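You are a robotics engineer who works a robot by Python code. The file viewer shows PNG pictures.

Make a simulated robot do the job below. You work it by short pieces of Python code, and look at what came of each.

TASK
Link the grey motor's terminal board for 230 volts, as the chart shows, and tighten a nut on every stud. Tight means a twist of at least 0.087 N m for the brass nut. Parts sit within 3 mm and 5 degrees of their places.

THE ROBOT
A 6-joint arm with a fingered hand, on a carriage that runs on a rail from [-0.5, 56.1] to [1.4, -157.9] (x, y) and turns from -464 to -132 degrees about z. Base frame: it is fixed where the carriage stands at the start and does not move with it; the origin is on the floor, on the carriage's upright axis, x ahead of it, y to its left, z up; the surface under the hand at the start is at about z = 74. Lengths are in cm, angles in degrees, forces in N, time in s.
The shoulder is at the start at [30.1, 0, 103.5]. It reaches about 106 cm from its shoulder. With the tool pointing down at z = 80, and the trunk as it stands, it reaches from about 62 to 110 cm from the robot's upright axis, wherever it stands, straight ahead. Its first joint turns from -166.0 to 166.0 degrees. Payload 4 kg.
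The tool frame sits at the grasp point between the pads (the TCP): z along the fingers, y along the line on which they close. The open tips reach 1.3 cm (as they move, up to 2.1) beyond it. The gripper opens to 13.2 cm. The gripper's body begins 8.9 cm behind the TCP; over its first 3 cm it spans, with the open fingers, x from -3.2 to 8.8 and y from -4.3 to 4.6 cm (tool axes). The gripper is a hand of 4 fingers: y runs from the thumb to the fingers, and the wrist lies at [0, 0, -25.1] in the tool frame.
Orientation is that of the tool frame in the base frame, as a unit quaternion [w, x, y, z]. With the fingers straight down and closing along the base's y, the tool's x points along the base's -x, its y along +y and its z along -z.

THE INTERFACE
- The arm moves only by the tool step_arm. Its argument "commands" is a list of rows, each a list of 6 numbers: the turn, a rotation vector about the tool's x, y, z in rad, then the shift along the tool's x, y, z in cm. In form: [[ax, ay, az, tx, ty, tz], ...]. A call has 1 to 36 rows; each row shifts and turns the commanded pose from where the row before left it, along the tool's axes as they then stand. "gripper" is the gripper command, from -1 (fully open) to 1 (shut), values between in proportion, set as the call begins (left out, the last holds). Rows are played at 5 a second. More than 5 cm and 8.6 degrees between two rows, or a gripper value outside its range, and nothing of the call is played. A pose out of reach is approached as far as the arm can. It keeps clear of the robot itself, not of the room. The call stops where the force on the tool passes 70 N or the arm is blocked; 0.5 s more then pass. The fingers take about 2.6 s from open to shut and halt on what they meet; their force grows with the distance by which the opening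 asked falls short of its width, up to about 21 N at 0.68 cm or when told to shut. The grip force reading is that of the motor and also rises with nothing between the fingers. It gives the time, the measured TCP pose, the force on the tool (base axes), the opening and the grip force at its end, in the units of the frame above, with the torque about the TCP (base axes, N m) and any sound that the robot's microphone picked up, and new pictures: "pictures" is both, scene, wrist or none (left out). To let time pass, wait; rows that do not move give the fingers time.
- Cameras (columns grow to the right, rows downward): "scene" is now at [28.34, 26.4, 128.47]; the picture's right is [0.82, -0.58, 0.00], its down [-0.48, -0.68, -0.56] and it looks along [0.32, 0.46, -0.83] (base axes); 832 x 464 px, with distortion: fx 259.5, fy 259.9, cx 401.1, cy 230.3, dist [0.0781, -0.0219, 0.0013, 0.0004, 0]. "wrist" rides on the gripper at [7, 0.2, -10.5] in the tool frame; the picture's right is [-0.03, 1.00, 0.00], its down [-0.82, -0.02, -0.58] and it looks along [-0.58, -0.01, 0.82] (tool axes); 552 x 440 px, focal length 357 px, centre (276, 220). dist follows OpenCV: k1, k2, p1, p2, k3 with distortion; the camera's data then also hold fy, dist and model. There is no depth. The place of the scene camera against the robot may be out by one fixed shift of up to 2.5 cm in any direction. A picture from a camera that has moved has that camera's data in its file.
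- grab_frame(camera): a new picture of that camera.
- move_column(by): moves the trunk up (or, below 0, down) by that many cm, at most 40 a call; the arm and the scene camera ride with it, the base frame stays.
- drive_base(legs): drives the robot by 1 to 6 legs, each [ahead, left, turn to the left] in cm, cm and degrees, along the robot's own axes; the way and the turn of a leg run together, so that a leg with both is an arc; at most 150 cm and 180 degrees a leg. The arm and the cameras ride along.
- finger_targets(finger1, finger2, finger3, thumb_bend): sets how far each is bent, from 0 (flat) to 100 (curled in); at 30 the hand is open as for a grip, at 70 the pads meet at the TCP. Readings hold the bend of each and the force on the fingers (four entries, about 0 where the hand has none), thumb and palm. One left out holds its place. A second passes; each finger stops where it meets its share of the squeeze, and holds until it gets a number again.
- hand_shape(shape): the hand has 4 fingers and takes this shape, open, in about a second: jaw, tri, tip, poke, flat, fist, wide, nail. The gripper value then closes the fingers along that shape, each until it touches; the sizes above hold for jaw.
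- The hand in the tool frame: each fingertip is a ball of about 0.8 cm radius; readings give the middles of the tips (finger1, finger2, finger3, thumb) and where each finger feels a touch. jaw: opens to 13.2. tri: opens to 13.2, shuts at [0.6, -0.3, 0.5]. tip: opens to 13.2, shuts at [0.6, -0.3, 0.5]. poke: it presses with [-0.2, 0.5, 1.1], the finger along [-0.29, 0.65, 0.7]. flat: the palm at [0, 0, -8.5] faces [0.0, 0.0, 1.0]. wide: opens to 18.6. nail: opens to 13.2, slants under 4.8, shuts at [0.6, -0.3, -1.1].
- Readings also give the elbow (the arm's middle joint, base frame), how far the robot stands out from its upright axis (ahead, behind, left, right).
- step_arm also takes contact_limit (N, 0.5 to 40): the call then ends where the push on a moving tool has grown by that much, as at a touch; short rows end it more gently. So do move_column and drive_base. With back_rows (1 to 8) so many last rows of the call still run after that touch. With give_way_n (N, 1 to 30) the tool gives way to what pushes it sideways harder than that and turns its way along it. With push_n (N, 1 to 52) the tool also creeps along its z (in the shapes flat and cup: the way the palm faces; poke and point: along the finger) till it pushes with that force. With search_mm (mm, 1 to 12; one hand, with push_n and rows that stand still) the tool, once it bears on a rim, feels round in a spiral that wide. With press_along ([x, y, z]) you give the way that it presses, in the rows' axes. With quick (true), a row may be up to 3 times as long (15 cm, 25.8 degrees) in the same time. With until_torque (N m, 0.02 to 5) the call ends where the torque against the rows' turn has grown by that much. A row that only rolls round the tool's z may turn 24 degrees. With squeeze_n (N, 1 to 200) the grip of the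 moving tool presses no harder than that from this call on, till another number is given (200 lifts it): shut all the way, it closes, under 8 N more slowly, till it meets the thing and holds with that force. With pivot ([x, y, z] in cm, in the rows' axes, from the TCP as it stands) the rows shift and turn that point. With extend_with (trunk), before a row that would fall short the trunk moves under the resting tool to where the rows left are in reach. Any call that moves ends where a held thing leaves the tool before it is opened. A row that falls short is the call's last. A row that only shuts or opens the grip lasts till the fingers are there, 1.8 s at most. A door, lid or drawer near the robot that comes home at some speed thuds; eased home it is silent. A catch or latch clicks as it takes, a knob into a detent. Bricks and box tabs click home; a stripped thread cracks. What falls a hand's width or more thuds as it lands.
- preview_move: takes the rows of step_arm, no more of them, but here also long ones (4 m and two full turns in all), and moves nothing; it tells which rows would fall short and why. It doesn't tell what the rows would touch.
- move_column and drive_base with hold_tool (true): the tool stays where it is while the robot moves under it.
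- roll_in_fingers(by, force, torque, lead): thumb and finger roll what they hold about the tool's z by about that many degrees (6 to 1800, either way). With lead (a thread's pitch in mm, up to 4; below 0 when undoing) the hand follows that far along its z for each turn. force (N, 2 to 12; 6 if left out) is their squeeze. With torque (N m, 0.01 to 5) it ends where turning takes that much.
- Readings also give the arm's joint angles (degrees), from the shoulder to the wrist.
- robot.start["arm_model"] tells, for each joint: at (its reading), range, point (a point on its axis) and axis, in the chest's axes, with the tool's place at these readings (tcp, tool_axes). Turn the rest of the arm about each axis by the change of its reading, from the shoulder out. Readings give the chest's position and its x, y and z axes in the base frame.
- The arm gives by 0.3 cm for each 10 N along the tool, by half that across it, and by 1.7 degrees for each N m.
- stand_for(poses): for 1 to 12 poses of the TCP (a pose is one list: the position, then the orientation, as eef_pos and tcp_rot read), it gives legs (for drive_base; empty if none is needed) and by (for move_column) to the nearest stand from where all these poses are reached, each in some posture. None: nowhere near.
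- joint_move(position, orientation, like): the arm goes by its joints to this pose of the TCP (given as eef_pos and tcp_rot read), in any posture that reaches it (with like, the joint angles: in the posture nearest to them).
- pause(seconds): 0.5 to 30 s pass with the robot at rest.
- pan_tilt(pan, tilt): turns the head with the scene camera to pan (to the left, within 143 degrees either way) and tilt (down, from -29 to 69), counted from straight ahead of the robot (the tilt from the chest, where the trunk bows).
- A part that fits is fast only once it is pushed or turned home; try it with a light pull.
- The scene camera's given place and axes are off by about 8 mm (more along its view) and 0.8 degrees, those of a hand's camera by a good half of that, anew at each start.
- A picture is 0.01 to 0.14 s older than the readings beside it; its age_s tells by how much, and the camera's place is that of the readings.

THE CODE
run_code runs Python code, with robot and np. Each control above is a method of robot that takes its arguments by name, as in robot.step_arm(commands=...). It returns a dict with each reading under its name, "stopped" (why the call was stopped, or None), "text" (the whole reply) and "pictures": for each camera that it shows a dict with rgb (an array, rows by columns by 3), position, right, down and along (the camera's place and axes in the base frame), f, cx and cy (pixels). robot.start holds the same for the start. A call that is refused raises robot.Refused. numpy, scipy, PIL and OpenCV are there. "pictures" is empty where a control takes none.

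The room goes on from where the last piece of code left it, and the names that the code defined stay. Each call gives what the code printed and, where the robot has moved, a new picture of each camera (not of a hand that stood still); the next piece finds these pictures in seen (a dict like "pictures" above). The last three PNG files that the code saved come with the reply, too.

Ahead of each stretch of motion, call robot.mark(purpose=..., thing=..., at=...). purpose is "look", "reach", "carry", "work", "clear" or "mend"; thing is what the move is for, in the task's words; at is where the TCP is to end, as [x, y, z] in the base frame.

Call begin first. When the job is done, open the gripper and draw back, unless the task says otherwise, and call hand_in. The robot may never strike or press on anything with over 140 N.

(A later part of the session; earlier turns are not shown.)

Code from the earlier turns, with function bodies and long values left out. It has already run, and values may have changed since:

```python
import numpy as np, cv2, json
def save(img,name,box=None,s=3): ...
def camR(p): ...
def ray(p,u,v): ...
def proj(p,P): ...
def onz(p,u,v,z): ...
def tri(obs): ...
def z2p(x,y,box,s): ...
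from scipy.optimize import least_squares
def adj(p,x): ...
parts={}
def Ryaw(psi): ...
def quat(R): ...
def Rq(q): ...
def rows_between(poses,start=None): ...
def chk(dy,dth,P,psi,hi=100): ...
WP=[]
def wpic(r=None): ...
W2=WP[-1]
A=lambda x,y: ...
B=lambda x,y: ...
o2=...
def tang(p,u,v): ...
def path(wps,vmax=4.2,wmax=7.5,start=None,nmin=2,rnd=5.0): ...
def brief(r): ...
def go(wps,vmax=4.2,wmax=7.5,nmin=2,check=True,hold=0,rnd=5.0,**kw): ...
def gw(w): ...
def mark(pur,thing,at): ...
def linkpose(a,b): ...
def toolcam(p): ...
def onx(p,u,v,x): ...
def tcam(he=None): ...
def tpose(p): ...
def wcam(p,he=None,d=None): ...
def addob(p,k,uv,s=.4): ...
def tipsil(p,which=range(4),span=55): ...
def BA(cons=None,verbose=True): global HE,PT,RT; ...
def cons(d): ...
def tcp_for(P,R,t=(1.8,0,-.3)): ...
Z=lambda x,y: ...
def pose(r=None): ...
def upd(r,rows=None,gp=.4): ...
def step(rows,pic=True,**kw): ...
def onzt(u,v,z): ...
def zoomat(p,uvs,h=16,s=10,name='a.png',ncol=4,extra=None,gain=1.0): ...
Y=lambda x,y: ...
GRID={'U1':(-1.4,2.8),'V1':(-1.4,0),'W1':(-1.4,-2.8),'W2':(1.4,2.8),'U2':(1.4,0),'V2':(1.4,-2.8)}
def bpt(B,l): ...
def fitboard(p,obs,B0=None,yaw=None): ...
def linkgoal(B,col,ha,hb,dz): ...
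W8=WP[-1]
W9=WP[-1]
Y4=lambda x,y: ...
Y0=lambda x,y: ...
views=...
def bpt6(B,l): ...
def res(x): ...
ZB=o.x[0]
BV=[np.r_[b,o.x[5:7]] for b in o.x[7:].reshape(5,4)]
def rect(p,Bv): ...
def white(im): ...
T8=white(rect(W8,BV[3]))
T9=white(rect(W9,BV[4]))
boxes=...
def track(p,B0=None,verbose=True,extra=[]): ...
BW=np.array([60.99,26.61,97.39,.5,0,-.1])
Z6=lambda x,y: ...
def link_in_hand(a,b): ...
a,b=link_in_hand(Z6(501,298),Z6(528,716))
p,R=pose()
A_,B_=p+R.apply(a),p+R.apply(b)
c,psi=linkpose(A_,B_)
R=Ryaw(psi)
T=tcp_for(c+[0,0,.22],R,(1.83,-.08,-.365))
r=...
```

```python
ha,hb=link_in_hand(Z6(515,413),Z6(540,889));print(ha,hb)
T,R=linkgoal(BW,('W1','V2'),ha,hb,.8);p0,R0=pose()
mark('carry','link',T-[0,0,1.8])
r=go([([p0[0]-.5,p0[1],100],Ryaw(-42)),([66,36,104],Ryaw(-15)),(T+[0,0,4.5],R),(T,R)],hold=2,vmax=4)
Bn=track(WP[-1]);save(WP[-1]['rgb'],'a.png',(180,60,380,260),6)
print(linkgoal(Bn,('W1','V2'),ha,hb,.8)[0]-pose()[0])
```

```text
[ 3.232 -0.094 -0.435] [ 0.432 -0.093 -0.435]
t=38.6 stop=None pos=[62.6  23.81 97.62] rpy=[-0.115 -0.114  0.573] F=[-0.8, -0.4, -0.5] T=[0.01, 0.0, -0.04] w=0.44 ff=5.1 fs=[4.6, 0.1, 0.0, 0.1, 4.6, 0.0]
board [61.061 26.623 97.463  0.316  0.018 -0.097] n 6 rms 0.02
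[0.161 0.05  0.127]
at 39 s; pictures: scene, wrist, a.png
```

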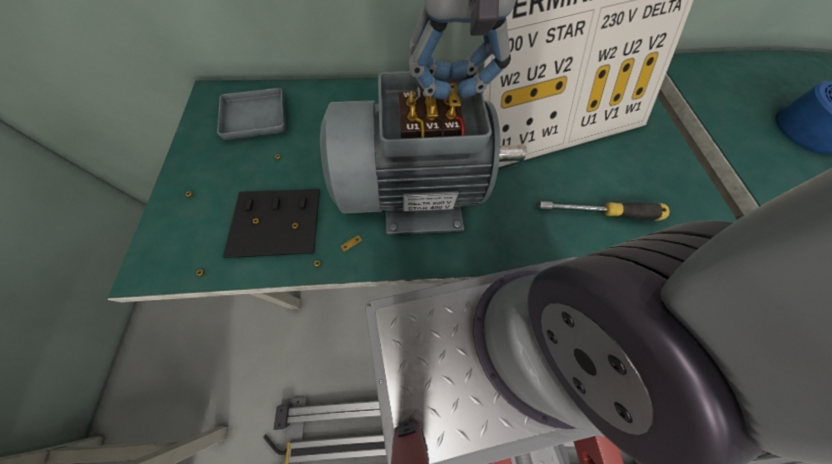

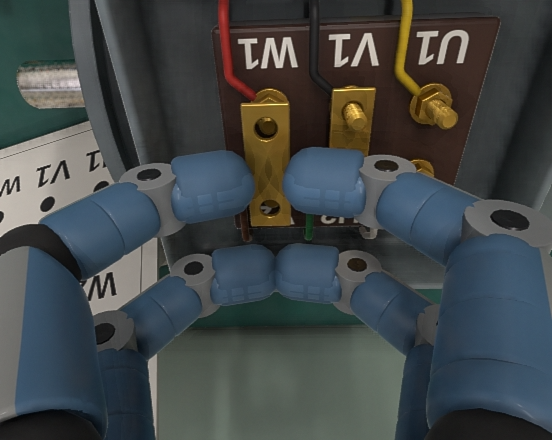

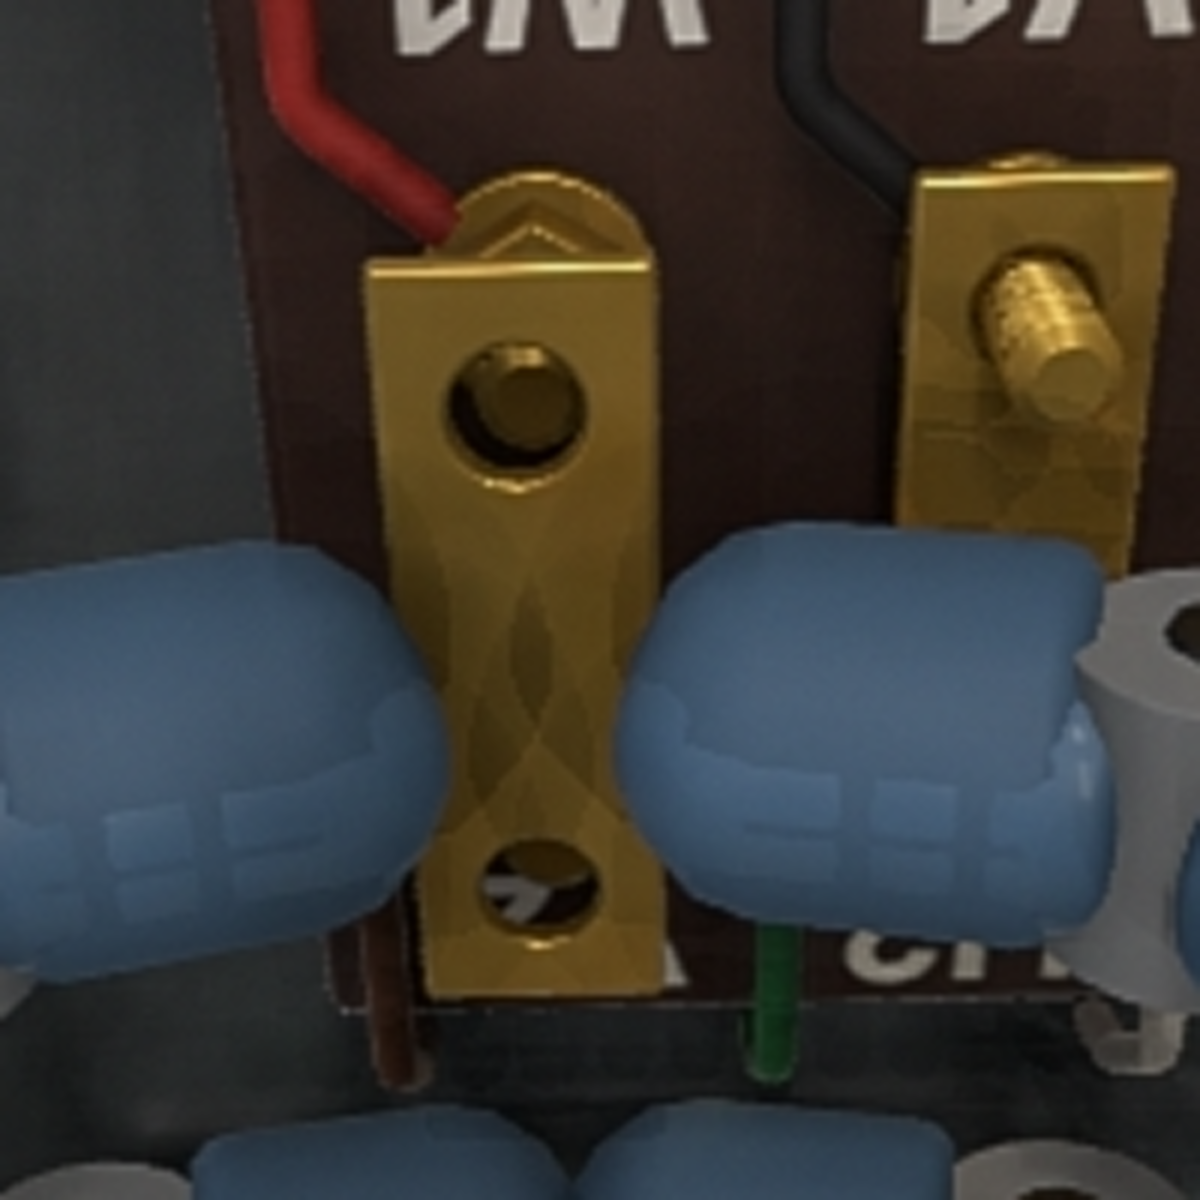

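```python
ha,hb=link_in_hand(Z6(517,416),Z6(541,893));print(ha,hb)
print(proj(wcam(WP[-1]),bpt6(Bn,[GRID['W1'],GRID['V1']])),Z6(530,393),Z6(1070,378))
T,R=linkgoal(Bn,('W1','V2'),ha,hb,.35)
rows=rows_between([(T,R),(T,R)]+[(T-[0,0,d],R) for d in(.25,.5,.75,1.0,1.2,1.38)])+[[0]*6]
r=step(rows,contact_limit=2.5)
save(WP[-1]['rgb'],'a.png',(180,60,380,260),6);Bn2=track(WP[-1])
```

```text
[ 3.232 -0.083 -0.477] [ 0.432 -0.086 -0.477]
[[268.183 125.485]
 [357.727 122.969]] (267.9166666666667, 125.08333333333333) (357.91666666666663, 122.58333333333334)
t=40.9 stop=stopped in row 9: the force on the tool changed by as much as was asked; the commanded pose now lies on the row's line, as far along as the tool got pos=[62.77 23.9  96.07] rpy=[-0.115 -0.114  0.573] F=[0.0, 0.6, 0.4] T=[-0.03, 0.02, -0.01] w=0.45 ff=4.7 fs=[4.9, 0.1, 0.0, 0.0, 4.7, 0.0]
board [60.853 26.588 97.401  0.367 -0.028 -0.174] n 8 rms 0.11
at 41 s; pictures: scene, wrist, a.png
```

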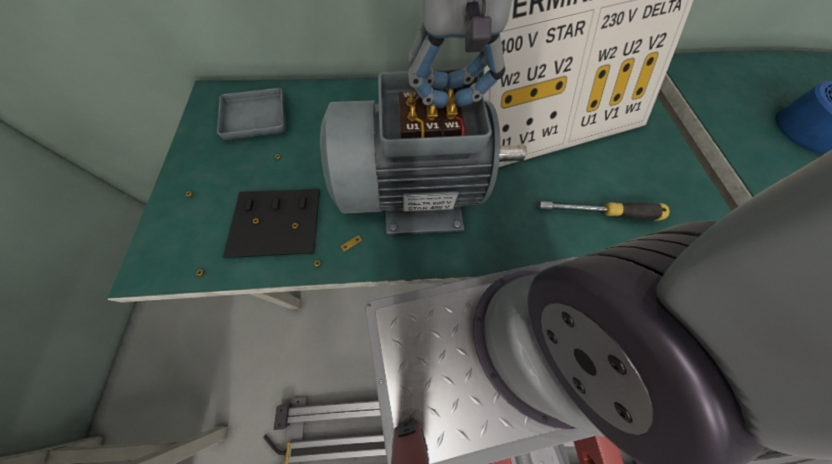

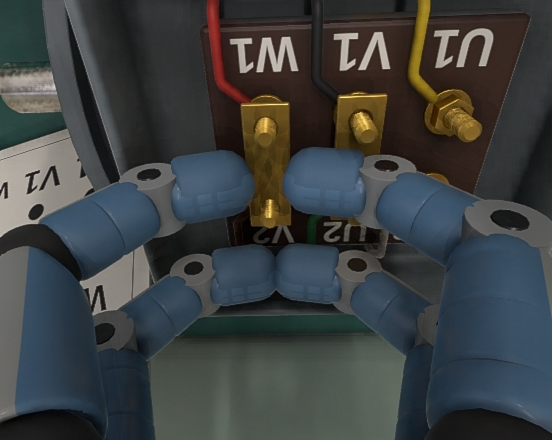

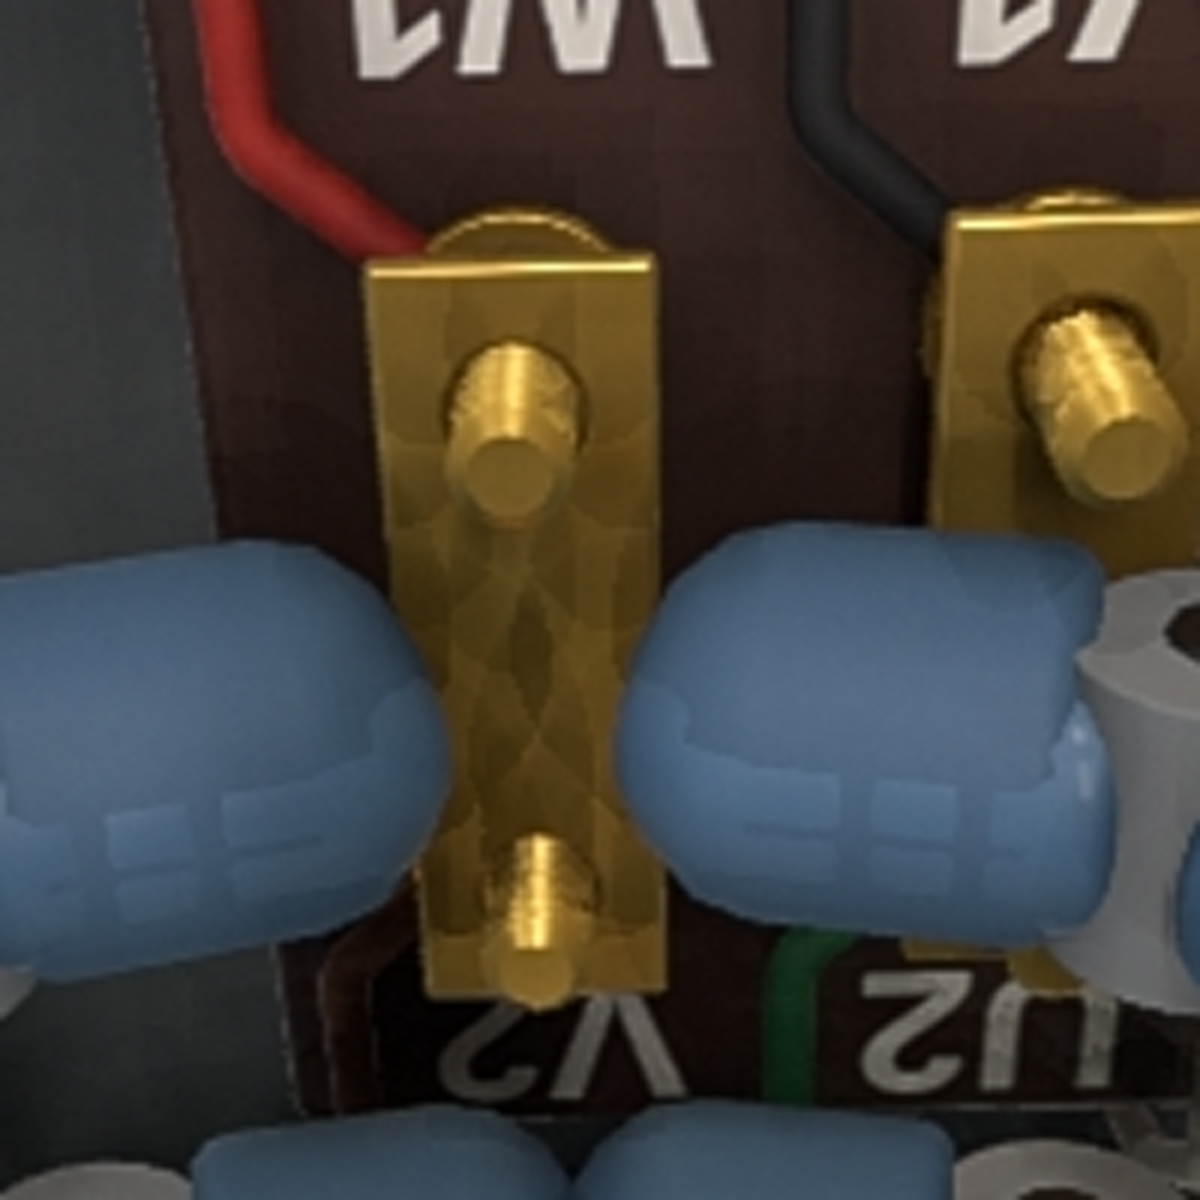

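```python
mark('clear','link',pose()[0]+[0,0,3])
r=step([[0]*6]*2,gripper=gw(1.8),pic=False)
r=go([(pose()[0]+[0,0,3.5],pose()[1])],vmax=2.5,gripper=gw(2.5));Wl2=WP[-1]
save(Wl2['rgb'],'b.png',(200,20,460,220),5)
a,b=parts['L3a']+[.05,.0,-.1],parts['L3b']+[.05,0,-.1];c,psi=linkpose(a,b);ax=(a-b)/np.linalg.norm(a-b);print(c,psi)
R=Ryaw(psi+4);E=c+1.5*ax
T=tcp_for(E+[-.8,1.0,3.0],R,(-1.85,0,-.3))
mark('reach','link',tcp_for(E,R,(-1.85,0,-.3)))
r=go([([58,29,104],Ryaw(-12)),(np.r_[T[:2]+[-.5,.7],98],Ryaw(-48)),(T+[-.3,.4,8],R),(T,R)],hold=2)
save(WP[-1]['rgb'],'a.png',(150,130,400,380),5)
```

```text
t=42.3 stop=None pos=[62.77 23.9  96.09] rpy=[-0.115 -0.114  0.573] F=[-0.2, 0.4, 0.0] T=[-0.01, 0.03, -0.03] w=1.71 ff=0.0 fs=[0.3, 0.0, 0.0, 0.1, 0.1, 0.0]
t=43.3 stop=None pos=[62.79 23.89 99.54] rpy=[-0.115 -0.114  0.573] F=[-0.1, 0.1, -0.1] T=[-0.02, 0.0, -0.02] w=2.4 ff=0.1 fs=[0.1, 0.0, 0.0, 0.1, 0.0, 0.0]
[49.159 41.824 74.15 ] -58.029551312447154
t=46.8 stop=None pos=[46.61 45.5  76.84] rpy=[ -0.102  -0.052 -53.899] F=[-0.9, -0.5, 1.0] T=[-0.02, 0.01, 0.02] w=2.4 ff=0.1 fs=[0.0, 0.0, 0.1, 0.0, 0.1, 0.0]
at 47 s; pictures: scene, wrist, b.png, a.png
```

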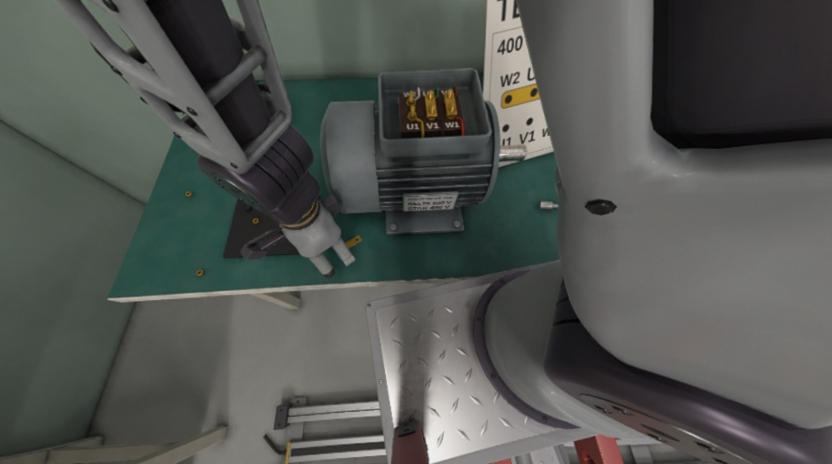

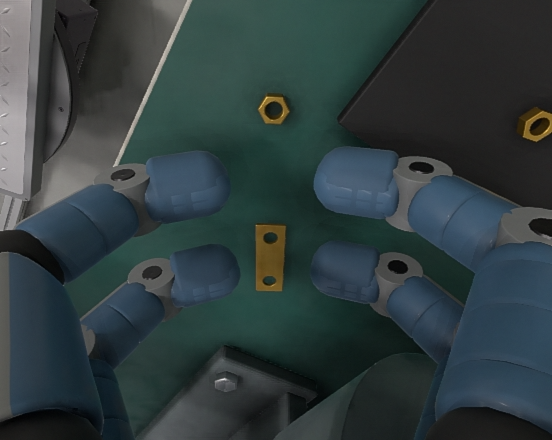

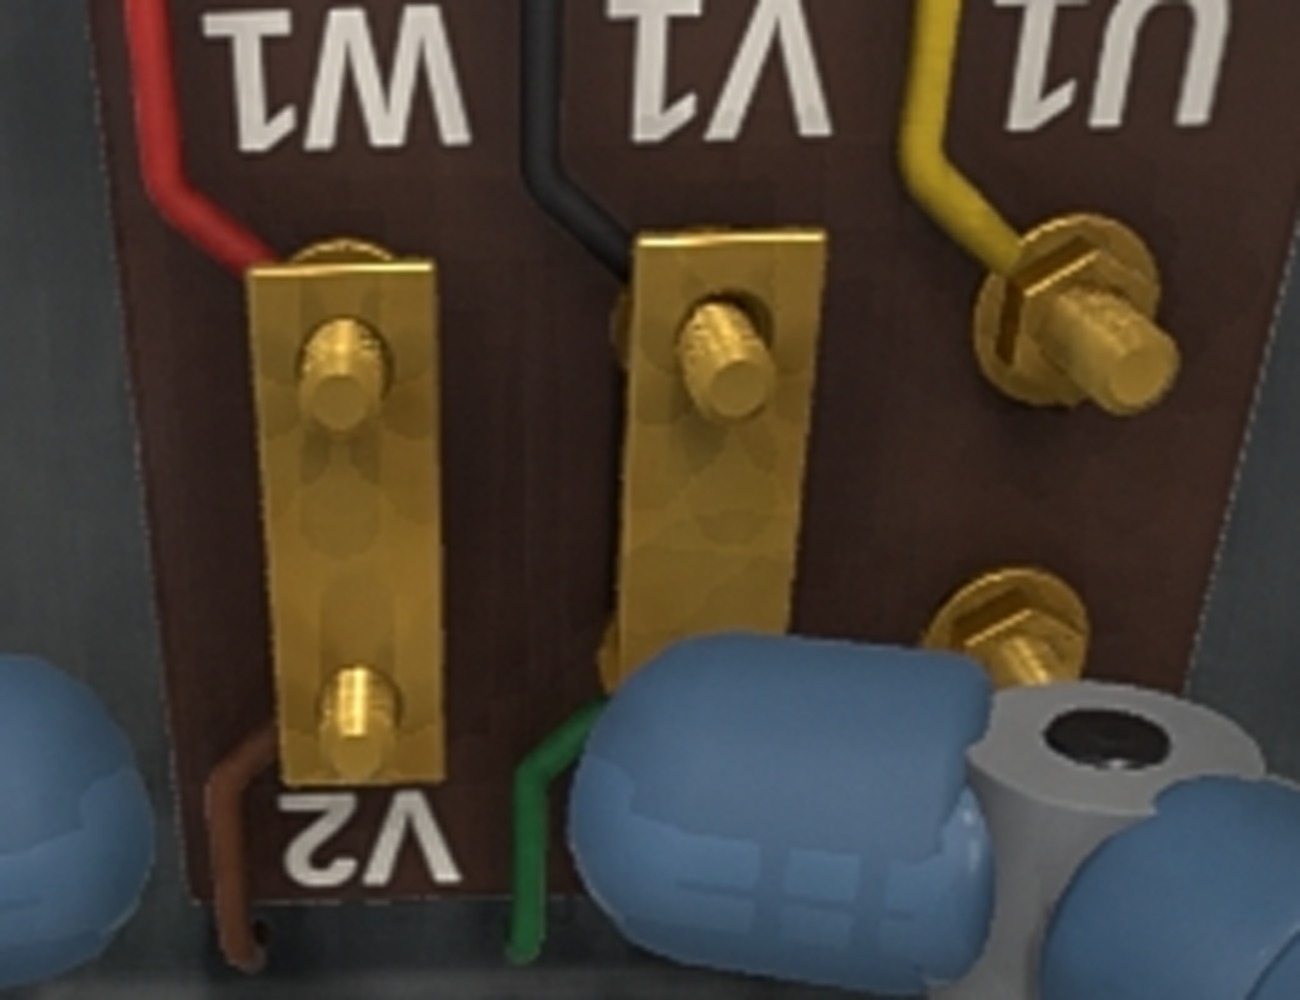

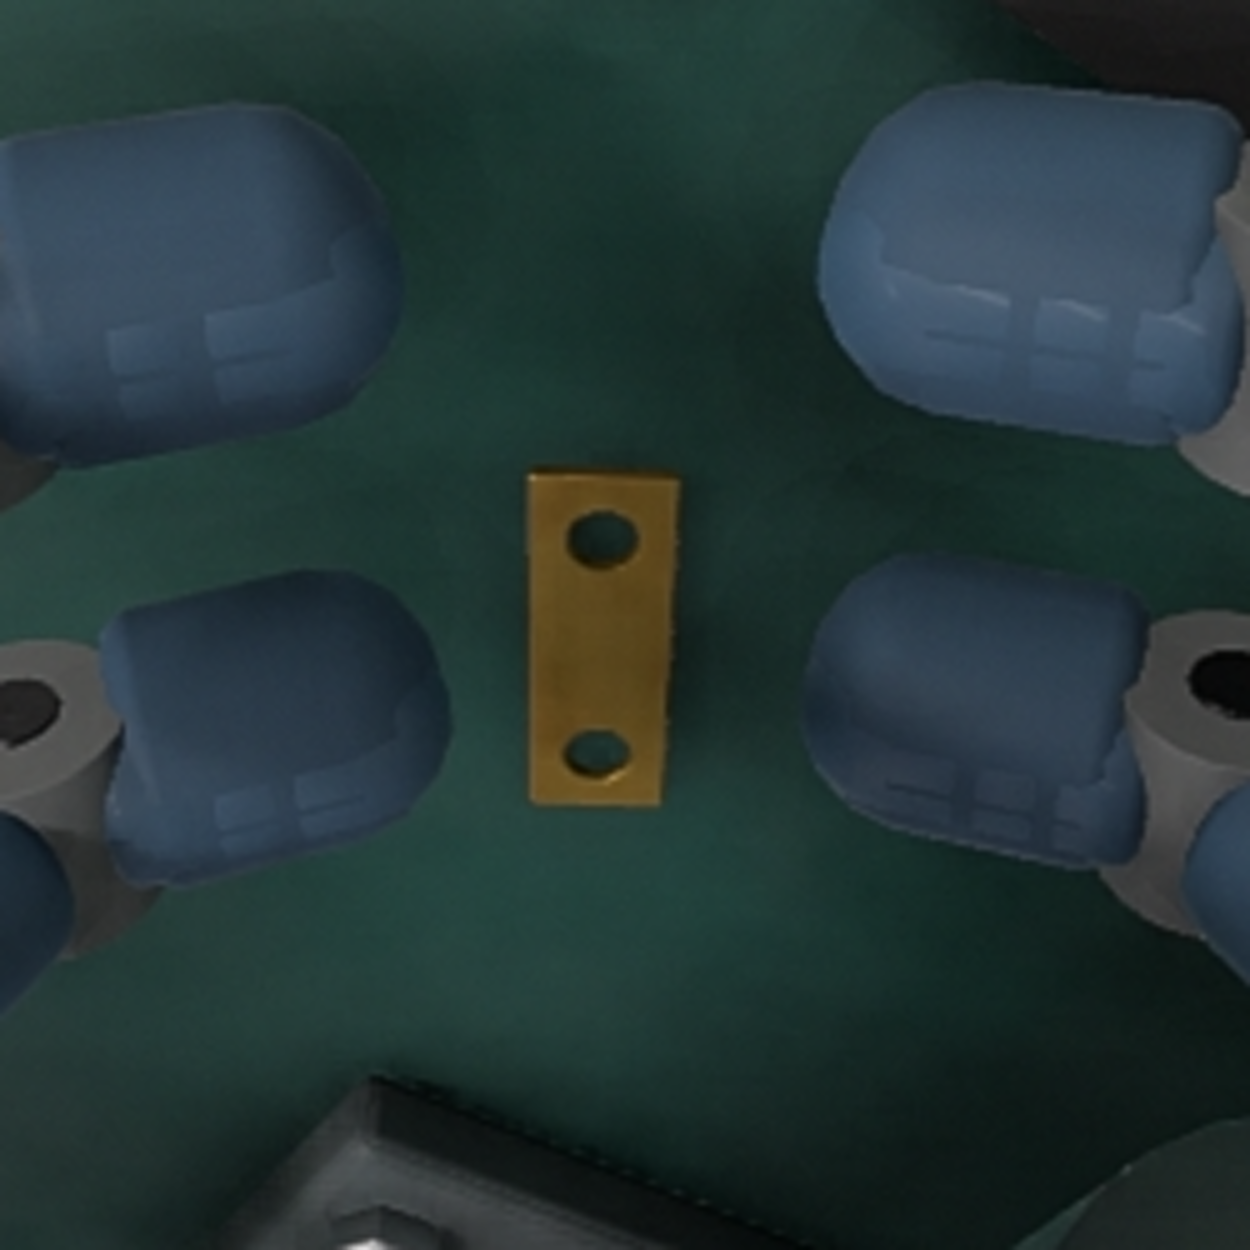

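```python
Wn6=WP[-1];Z5=lambda x,y:z2p(x,y,(150,130),5)
a,b=onz(wcam(Wn6),*Z5(602,540),74.12),onz(wcam(Wn6),*Z5(597,755),74.12);print(a,b,np.linalg.norm(a-b))
c,psi=linkpose(a,b);ax=(a-b)/np.linalg.norm(a-b);R=Ryaw(psi+3);E=c+1.45*ax
T=tcp_for(E+[0,0,.25],R,(-1.85,0,-.4))
r=go([(T+[-.1,.1,.8],R),(T,R)],vmax=1.2,contact_limit=4,pic=False)
if r['stopped'] is None:
    r=step([[0]*6]*6,push_n=3);print(r['mean force'])
    if sum(r['finger forces'])>1.0:
        r=step([[0]*6]*5,push_n=3,gripper=1,squeeze_n=5);print(r['fingertips'])
save(WP[-1]['rgb'],'a.png',(150,130,400,380),5)
```

```text
[48.237 42.712 74.12 ] [49.752 40.332 74.12 ] 2.8216920989425596
t=48.7 stop=None pos=[47.18 44.33 73.86] rpy=[ -0.256  -0.003 -54.359] F=[0.1, 0.6, 0.7] T=[0.01, 0.01, 0.01] w=2.4 ff=0.1 fs=[0.0, 0.0, 0.1, 0.0, 0.0, 0.1]
t=50.1 stop=None pos=[47.08 44.19 73.66] rpy=[ -0.256  -0.003 -54.359] F=[0.0, 0.0, 2.6] T=[-0.04, -0.03, -0.01] w=2.48 ff=0.1 fs=[0.1, 1.4, 0.7, 0.0, 0.4, 0.0]
[-0.06, 0.22, 1.44]
t=51.7 stop=None pos=[47.06 44.18 73.66] rpy=[ -0.256  -0.003 -54.359] F=[-0.8, -1.1, 4.7] T=[0.05, 0.06, 0.04] w=0.21 ff=4.5 fs=[0.0, 0.3, 0.2, 0.1, 0.0, 0.0]
[[1.85, 0.61, -1.1], [-1.82, 1.3, -1.16], [-1.74, -1.23, -1.1], [1.81, -0.71, -1.14]]
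at 52 s; pictures: scene, wrist, a.png
```

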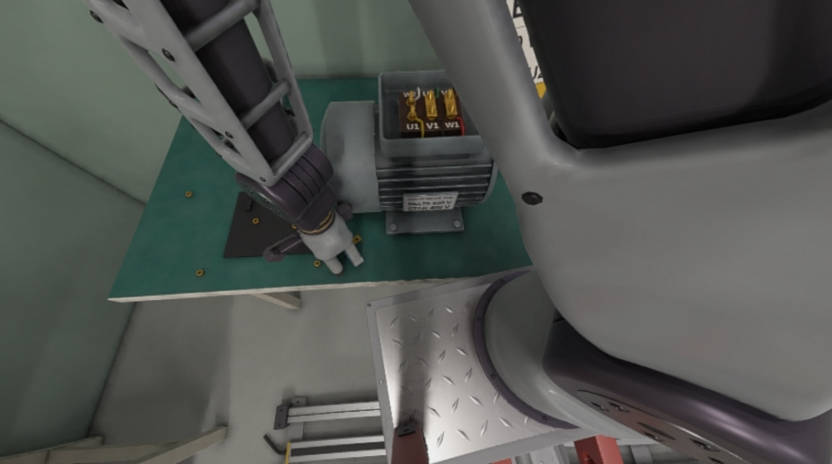

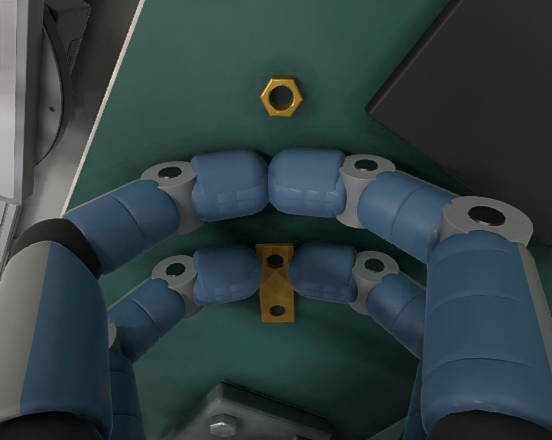

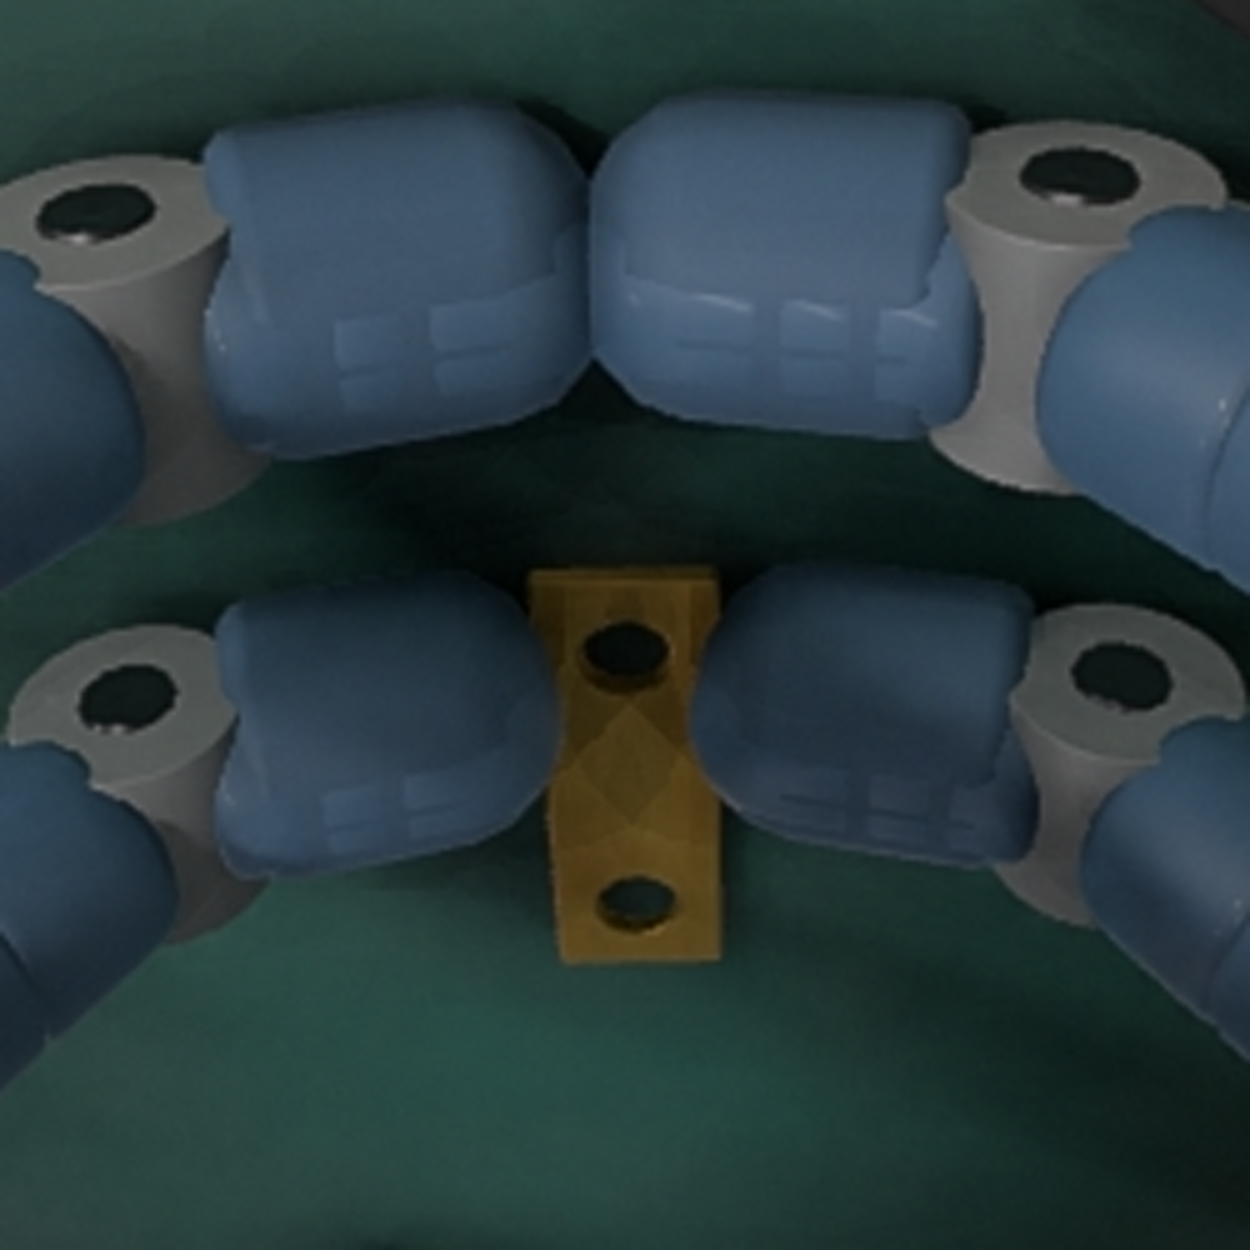

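```python
p,R=pose();d=np.array([-5.1,-.9,0])
T2=p+d-R.apply([5.1,0,0])
print(robot.preview_move(commands=rows_between([(p+d+[0,0,.3],R),(T2,R),(T2+[0,0,26],R)]))['text'])
mark('carry','link',p+d)
r=go([(p+[0,0,.4],R),(p+d+[0,0,.4],R),(p+d+[0,0,.2],R)],vmax=1.5,rnd=.6)
print(r['fingertips'])
```

```text
would fall short: row 2, 3 (row 2: joint 3 at its end (1 is at the shoulder); short by 2.5 cm and 0.0 degrees; another posture of the arm reaches the last pose; with extend_with the robot looks for a place from which the rows are in reach)
fingertips at the last pose, as now bent (base frame): [[44.3, 40.9, 100.7], [47.0, 38.4, 100.7], [45.0, 37.0, 100.7], [43.3, 40.2, 100.7]]
t=52.9 stop=stopped in row 3: the held thing left the tool; the commanded pose is now the measured one pos=[46.89 44.25 73.8 ] rpy=[ -0.41    0.047 -54.36 ] F=[0.0, -0.6, 0.0] T=[0.02, 0.01, -0.01] w=0.25 ff=5.0 fs=[0.0, 4.3, 4.3, 0.0, 0.0, 0.1]
[[1.74, 0.44, -1.1], [-1.82, 1.3, -1.16], [-1.74, -1.23, -1.1], [1.77, -0.82, -1.11]]
at 53 s; pictures: scene, wrist
```

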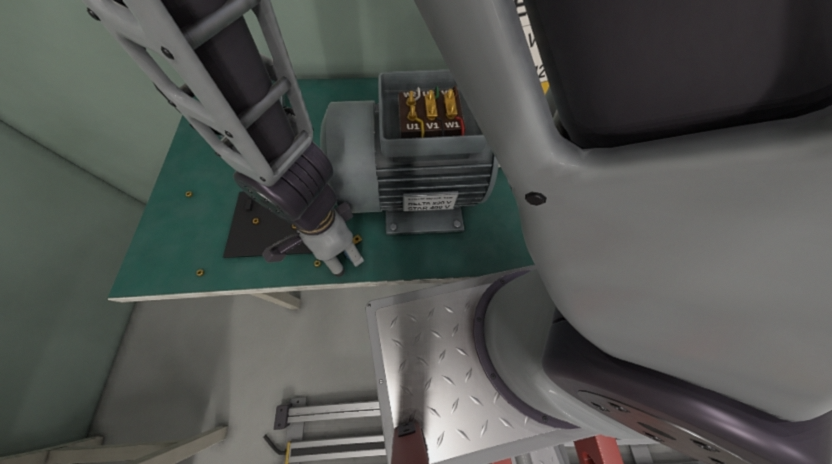

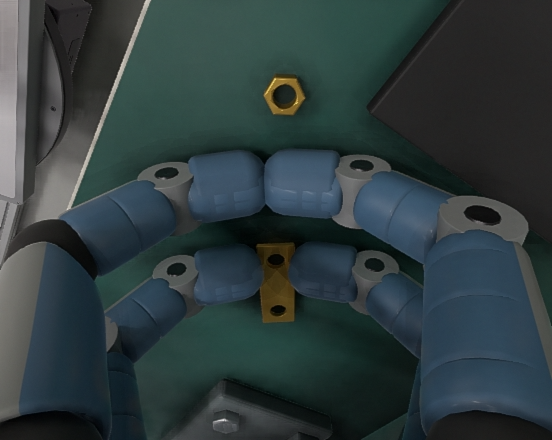

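```python
p,R=pose();ct=np.array([-3.35,0.03,-.4])
for C,psi in[((43.8,43.6),-35),((44,44),-40),((43.5,44),-30)]:
    R2=Ryaw(psi);T1=tcp_for([*C,74.1],R2,ct);T2=tcp_for([*C,74.1],R2,(1.83,0,-.4))
    print(C,psi,T1,T2,np.hypot(*(T2[:2]-[29.55,14.29])),robot.preview_move(commands=rows_between([(T1,R2),(T2,R2),(T2+[0,0,26],R2)]))['text'])
    print('  n6 in tool',R2.inv().apply(np.array([45,48,74.5])-T1),R2.inv().apply(np.array([45,48,74.5])-T2))
print(onz(wcam(WP[-1]),285.5,96,74.5),R.inv().apply(onz(wcam(WP[-1]),285.5,96,74.5)-p))
```

```text
(43.8, 43.6) -35 [41.039 45.497 73.7  ] [45.299 42.55  73.7  ] 32.35243718935111 every row is in reach
fingertips at the last pose, as now bent (base frame): [[44.2, 43.9, 100.9], [47.6, 42.6, 100.9], [46.2, 40.5, 100.9], [43.5, 42.9, 100.9]]
  n6 in tool [-1.809  4.323 -0.8  ] [ 3.371  4.293 -0.8  ]
(44, 44) -40 [41.414 46.13  73.7  ] [45.402 42.824 73.7  ] 32.64128471259323 every row is in reach
fingertips at the last pose, as now bent (base frame): [[44.4, 44.3, 100.9], [47.7, 42.6, 100.9], [46.1, 40.7, 100.9], [43.6, 43.4, 100.9]]
  n6 in tool [-1.545  3.737 -0.8  ] [ 3.635  3.707 -0.8  ]
(43.5, 44) -30 [40.584 45.649 73.7  ] [45.085 43.085 73.7  ] 32.71823435090931 every row is in reach
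fingertips at the last pose, as now bent (base frame): [[43.9, 44.3, 100.9], [47.4, 43.3, 100.9], [46.2, 41.1, 100.9], [43.3, 43.3, 100.9]]
  n6 in tool [-2.649  4.244 -0.8  ] [ 2.531  4.214 -0.8  ]
[44.849 47.99  74.5  ] [ 4.23   0.513 -0.701]
at 53 s; pictures: scene, wrist
```

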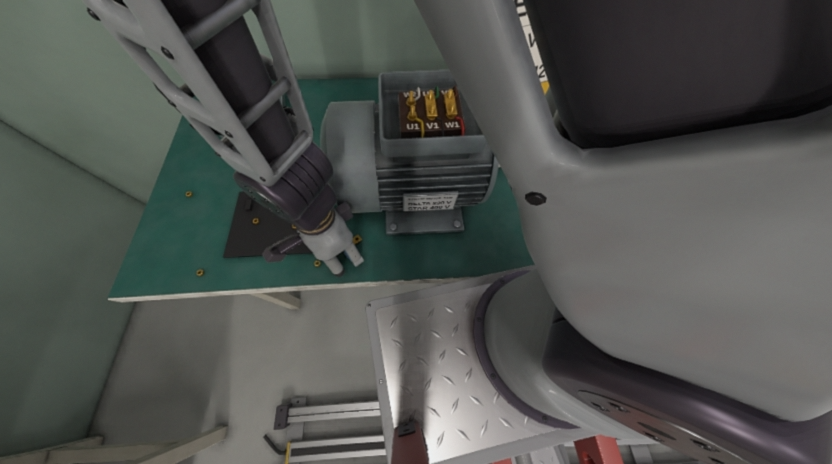

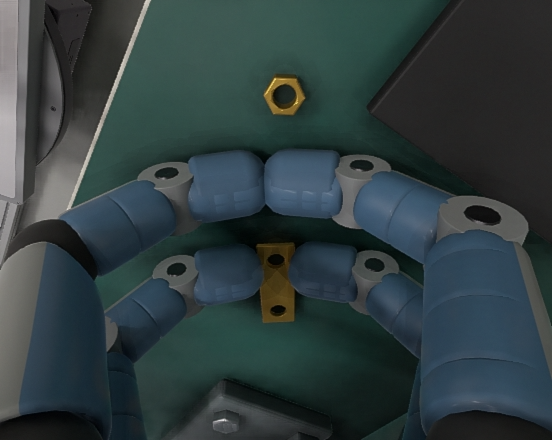

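```python
p,R=pose();R2=Ryaw(-25);C=[43.7,43.3,74.1];T1=tcp_for(C,R2,ct)
mark('carry','link',T1)
r=go([(p+[0,0,1.0],R),(T1+[0,0,1.1],R2),(T1+[0,0,.12],R2)],vmax=1.6,wmax=6,rnd=.8)
print(r['fingertips'])
```

```text
t=55.1 stop=None pos=[40.74 44.53 73.93] rpy=[ -0.175  -0.273 -24.821] F=[0.4, 0.4, 0.4] T=[-0.03, 0.0, 0.01] w=0.25 ff=4.9 fs=[0.0, 4.3, 4.3, 0.1, 0.0, 0.0]
[[1.74, 0.44, -1.1], [-1.82, 1.3, -1.16], [-1.74, -1.23, -1.1], [1.77, -0.82, -1.11]]
at 55 s; pictures: scene, wrist
```

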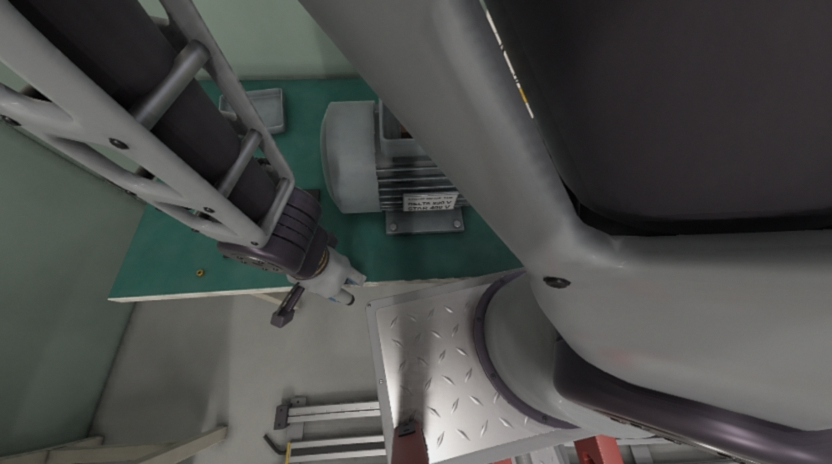

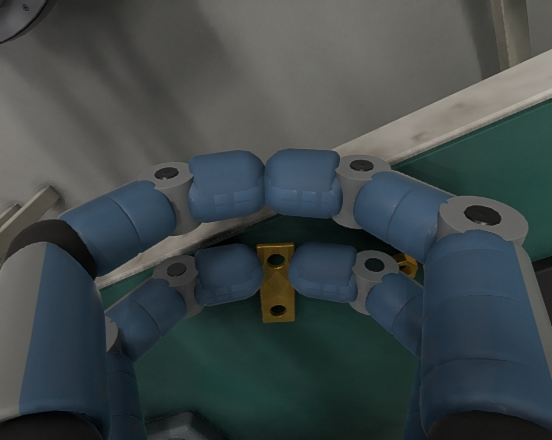

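```python
r=step([[0,0,0,0,0,.12],[0]*6],gripper=gw(2.4),pic=True)
Wa=WP[-1];p,R=pose()
T2=p+R.apply([-5.15,0,0]);T2[2]=74.05
mark('reach','link',T2)
r=go([(p+[0,0,.9],R),(T2+[0,0,.7],R),(T2,R)],vmax=1.8,rnd=.8)
save(WP[-1]['rgb'],'a.png',(180,60,380,260),6)
```

```text
t=56.1 stop=None pos=[40.78 44.64 73.74] rpy=[ -0.175  -0.273 -24.821] F=[-0.1, 0.4, -0.1] T=[-0.01, -0.01, 0.0] w=2.21 ff=0.0 fs=[0.0, 0.0, 0.0, 0.0, 0.0, 0.0]
t=57.6 stop=None pos=[45.36 42.5  73.96] rpy=[ -0.175  -0.273 -24.821] F=[-0.8, -0.2, 0.0] T=[0.03, -0.02, 0.02] w=2.3 ff=0.1 fs=[0.0, 0.0, 0.1, 0.0, 0.1, 0.0]
at 58 s; pictures: scene, wrist, a.png
```

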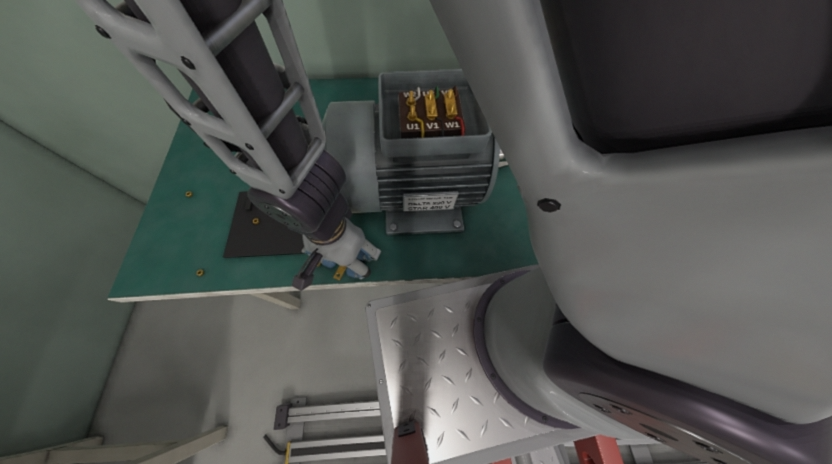

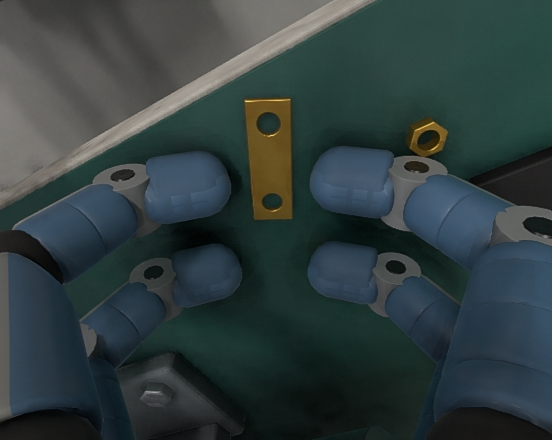

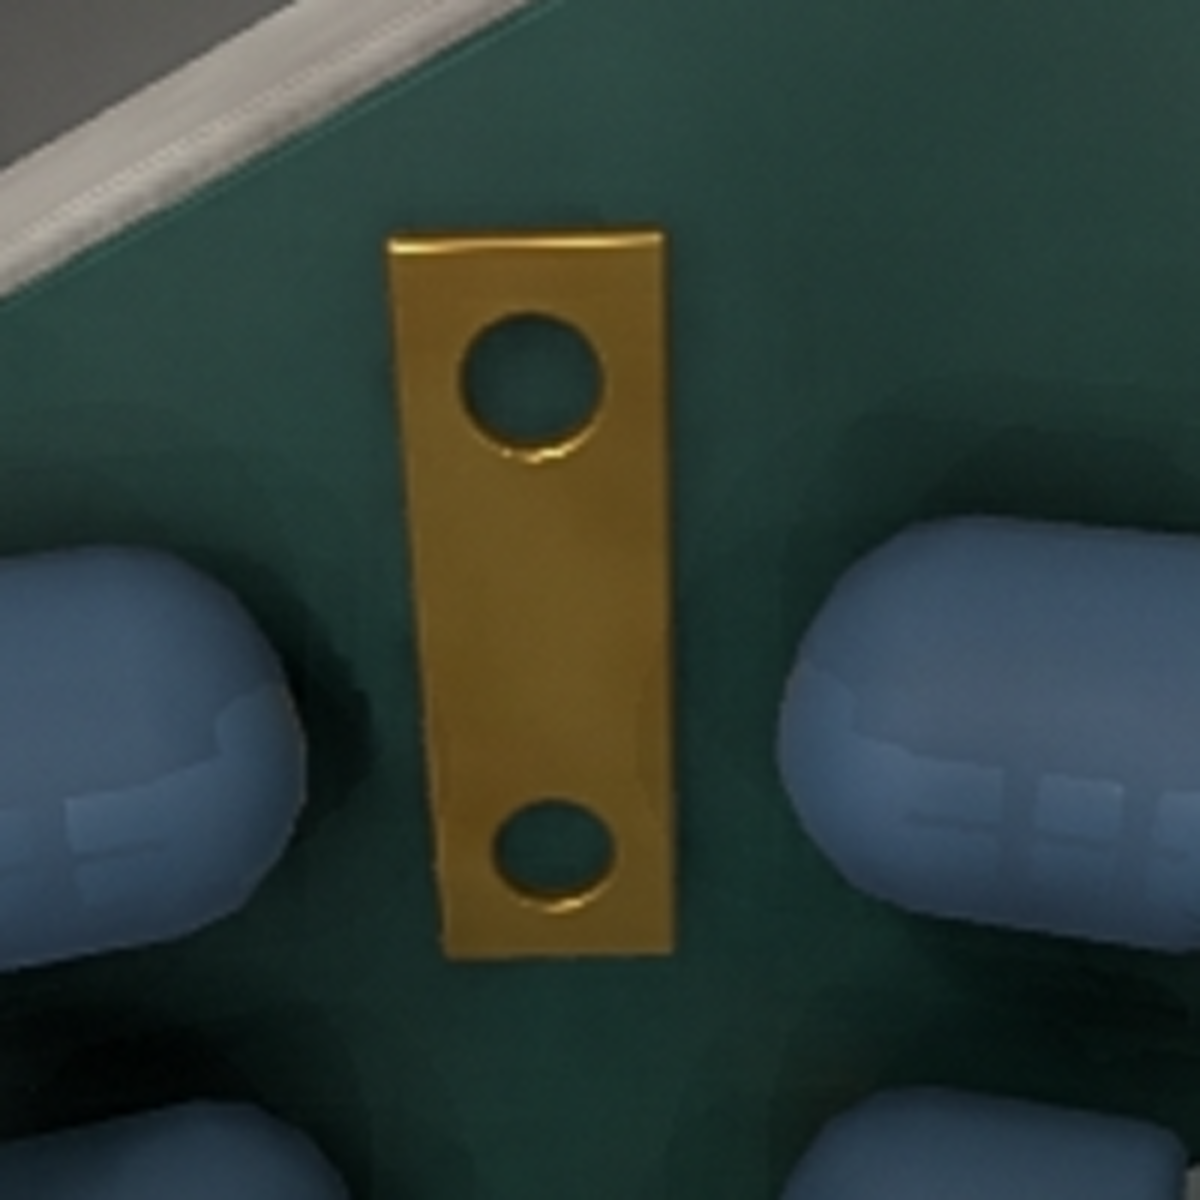

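```python
a,b=link_in_hand(Z6(532,386),Z6(554,854));print(a,b)
r=step([[0]*6]*6,push_n=3);print(r['mean force'])
if sum(r['finger forces'])>1.0:
    r=step([[0]*6]*5,push_n=3,gripper=1,squeeze_n=5,pic=False);print(r['fingertips'])
    mark('carry','link',pose()[0]+[0,0,3])
    r=step([[0,0,0,0,0,-.8]]*3)
save(WP[-1]['rgb'],'a.png',(180,60,380,260),6)
```

```text
[ 3.232 -0.017 -0.066] [ 0.432 -0.017 -0.066]
t=59.1 stop=None pos=[45.38 42.31 73.71] rpy=[ -0.063  -0.248 -24.821] F=[0.0, -0.4, 3.8] T=[0.01, 0.04, 0.01] w=2.3 ff=0.0 fs=[2.0, 0.1, 1.0, 0.0, 0.4, 0.0]
[0.13, 0.12, 0.5]
t=60.6 stop=None pos=[45.37 42.3  73.7 ] rpy=[ -0.063  -0.248 -24.821] F=[1.0, 0.4, 4.5] T=[0.04, 0.05, -0.04] w=0.46 ff=5.1 fs=[7.3, 0.0, 0.0, 0.0, 6.2, 0.0]
[[1.76, 1.11, -1.06], [-1.84, 0.6, -1.24], [-1.69, -0.7, -1.27], [1.85, -1.31, -1.15]]
t=61.6 stop=None pos=[45.35 42.5  76.07] rpy=[ -0.175  -0.273 -24.821] F=[-0.2, -0.6, -0.1] T=[0.0, 0.0, 0.0] w=0.42 ff=5.4 fs=[5.0, 0.1, 0.1, 0.0, 5.1, 0.0]
at 62 s; pictures: scene, wrist, a.png
```

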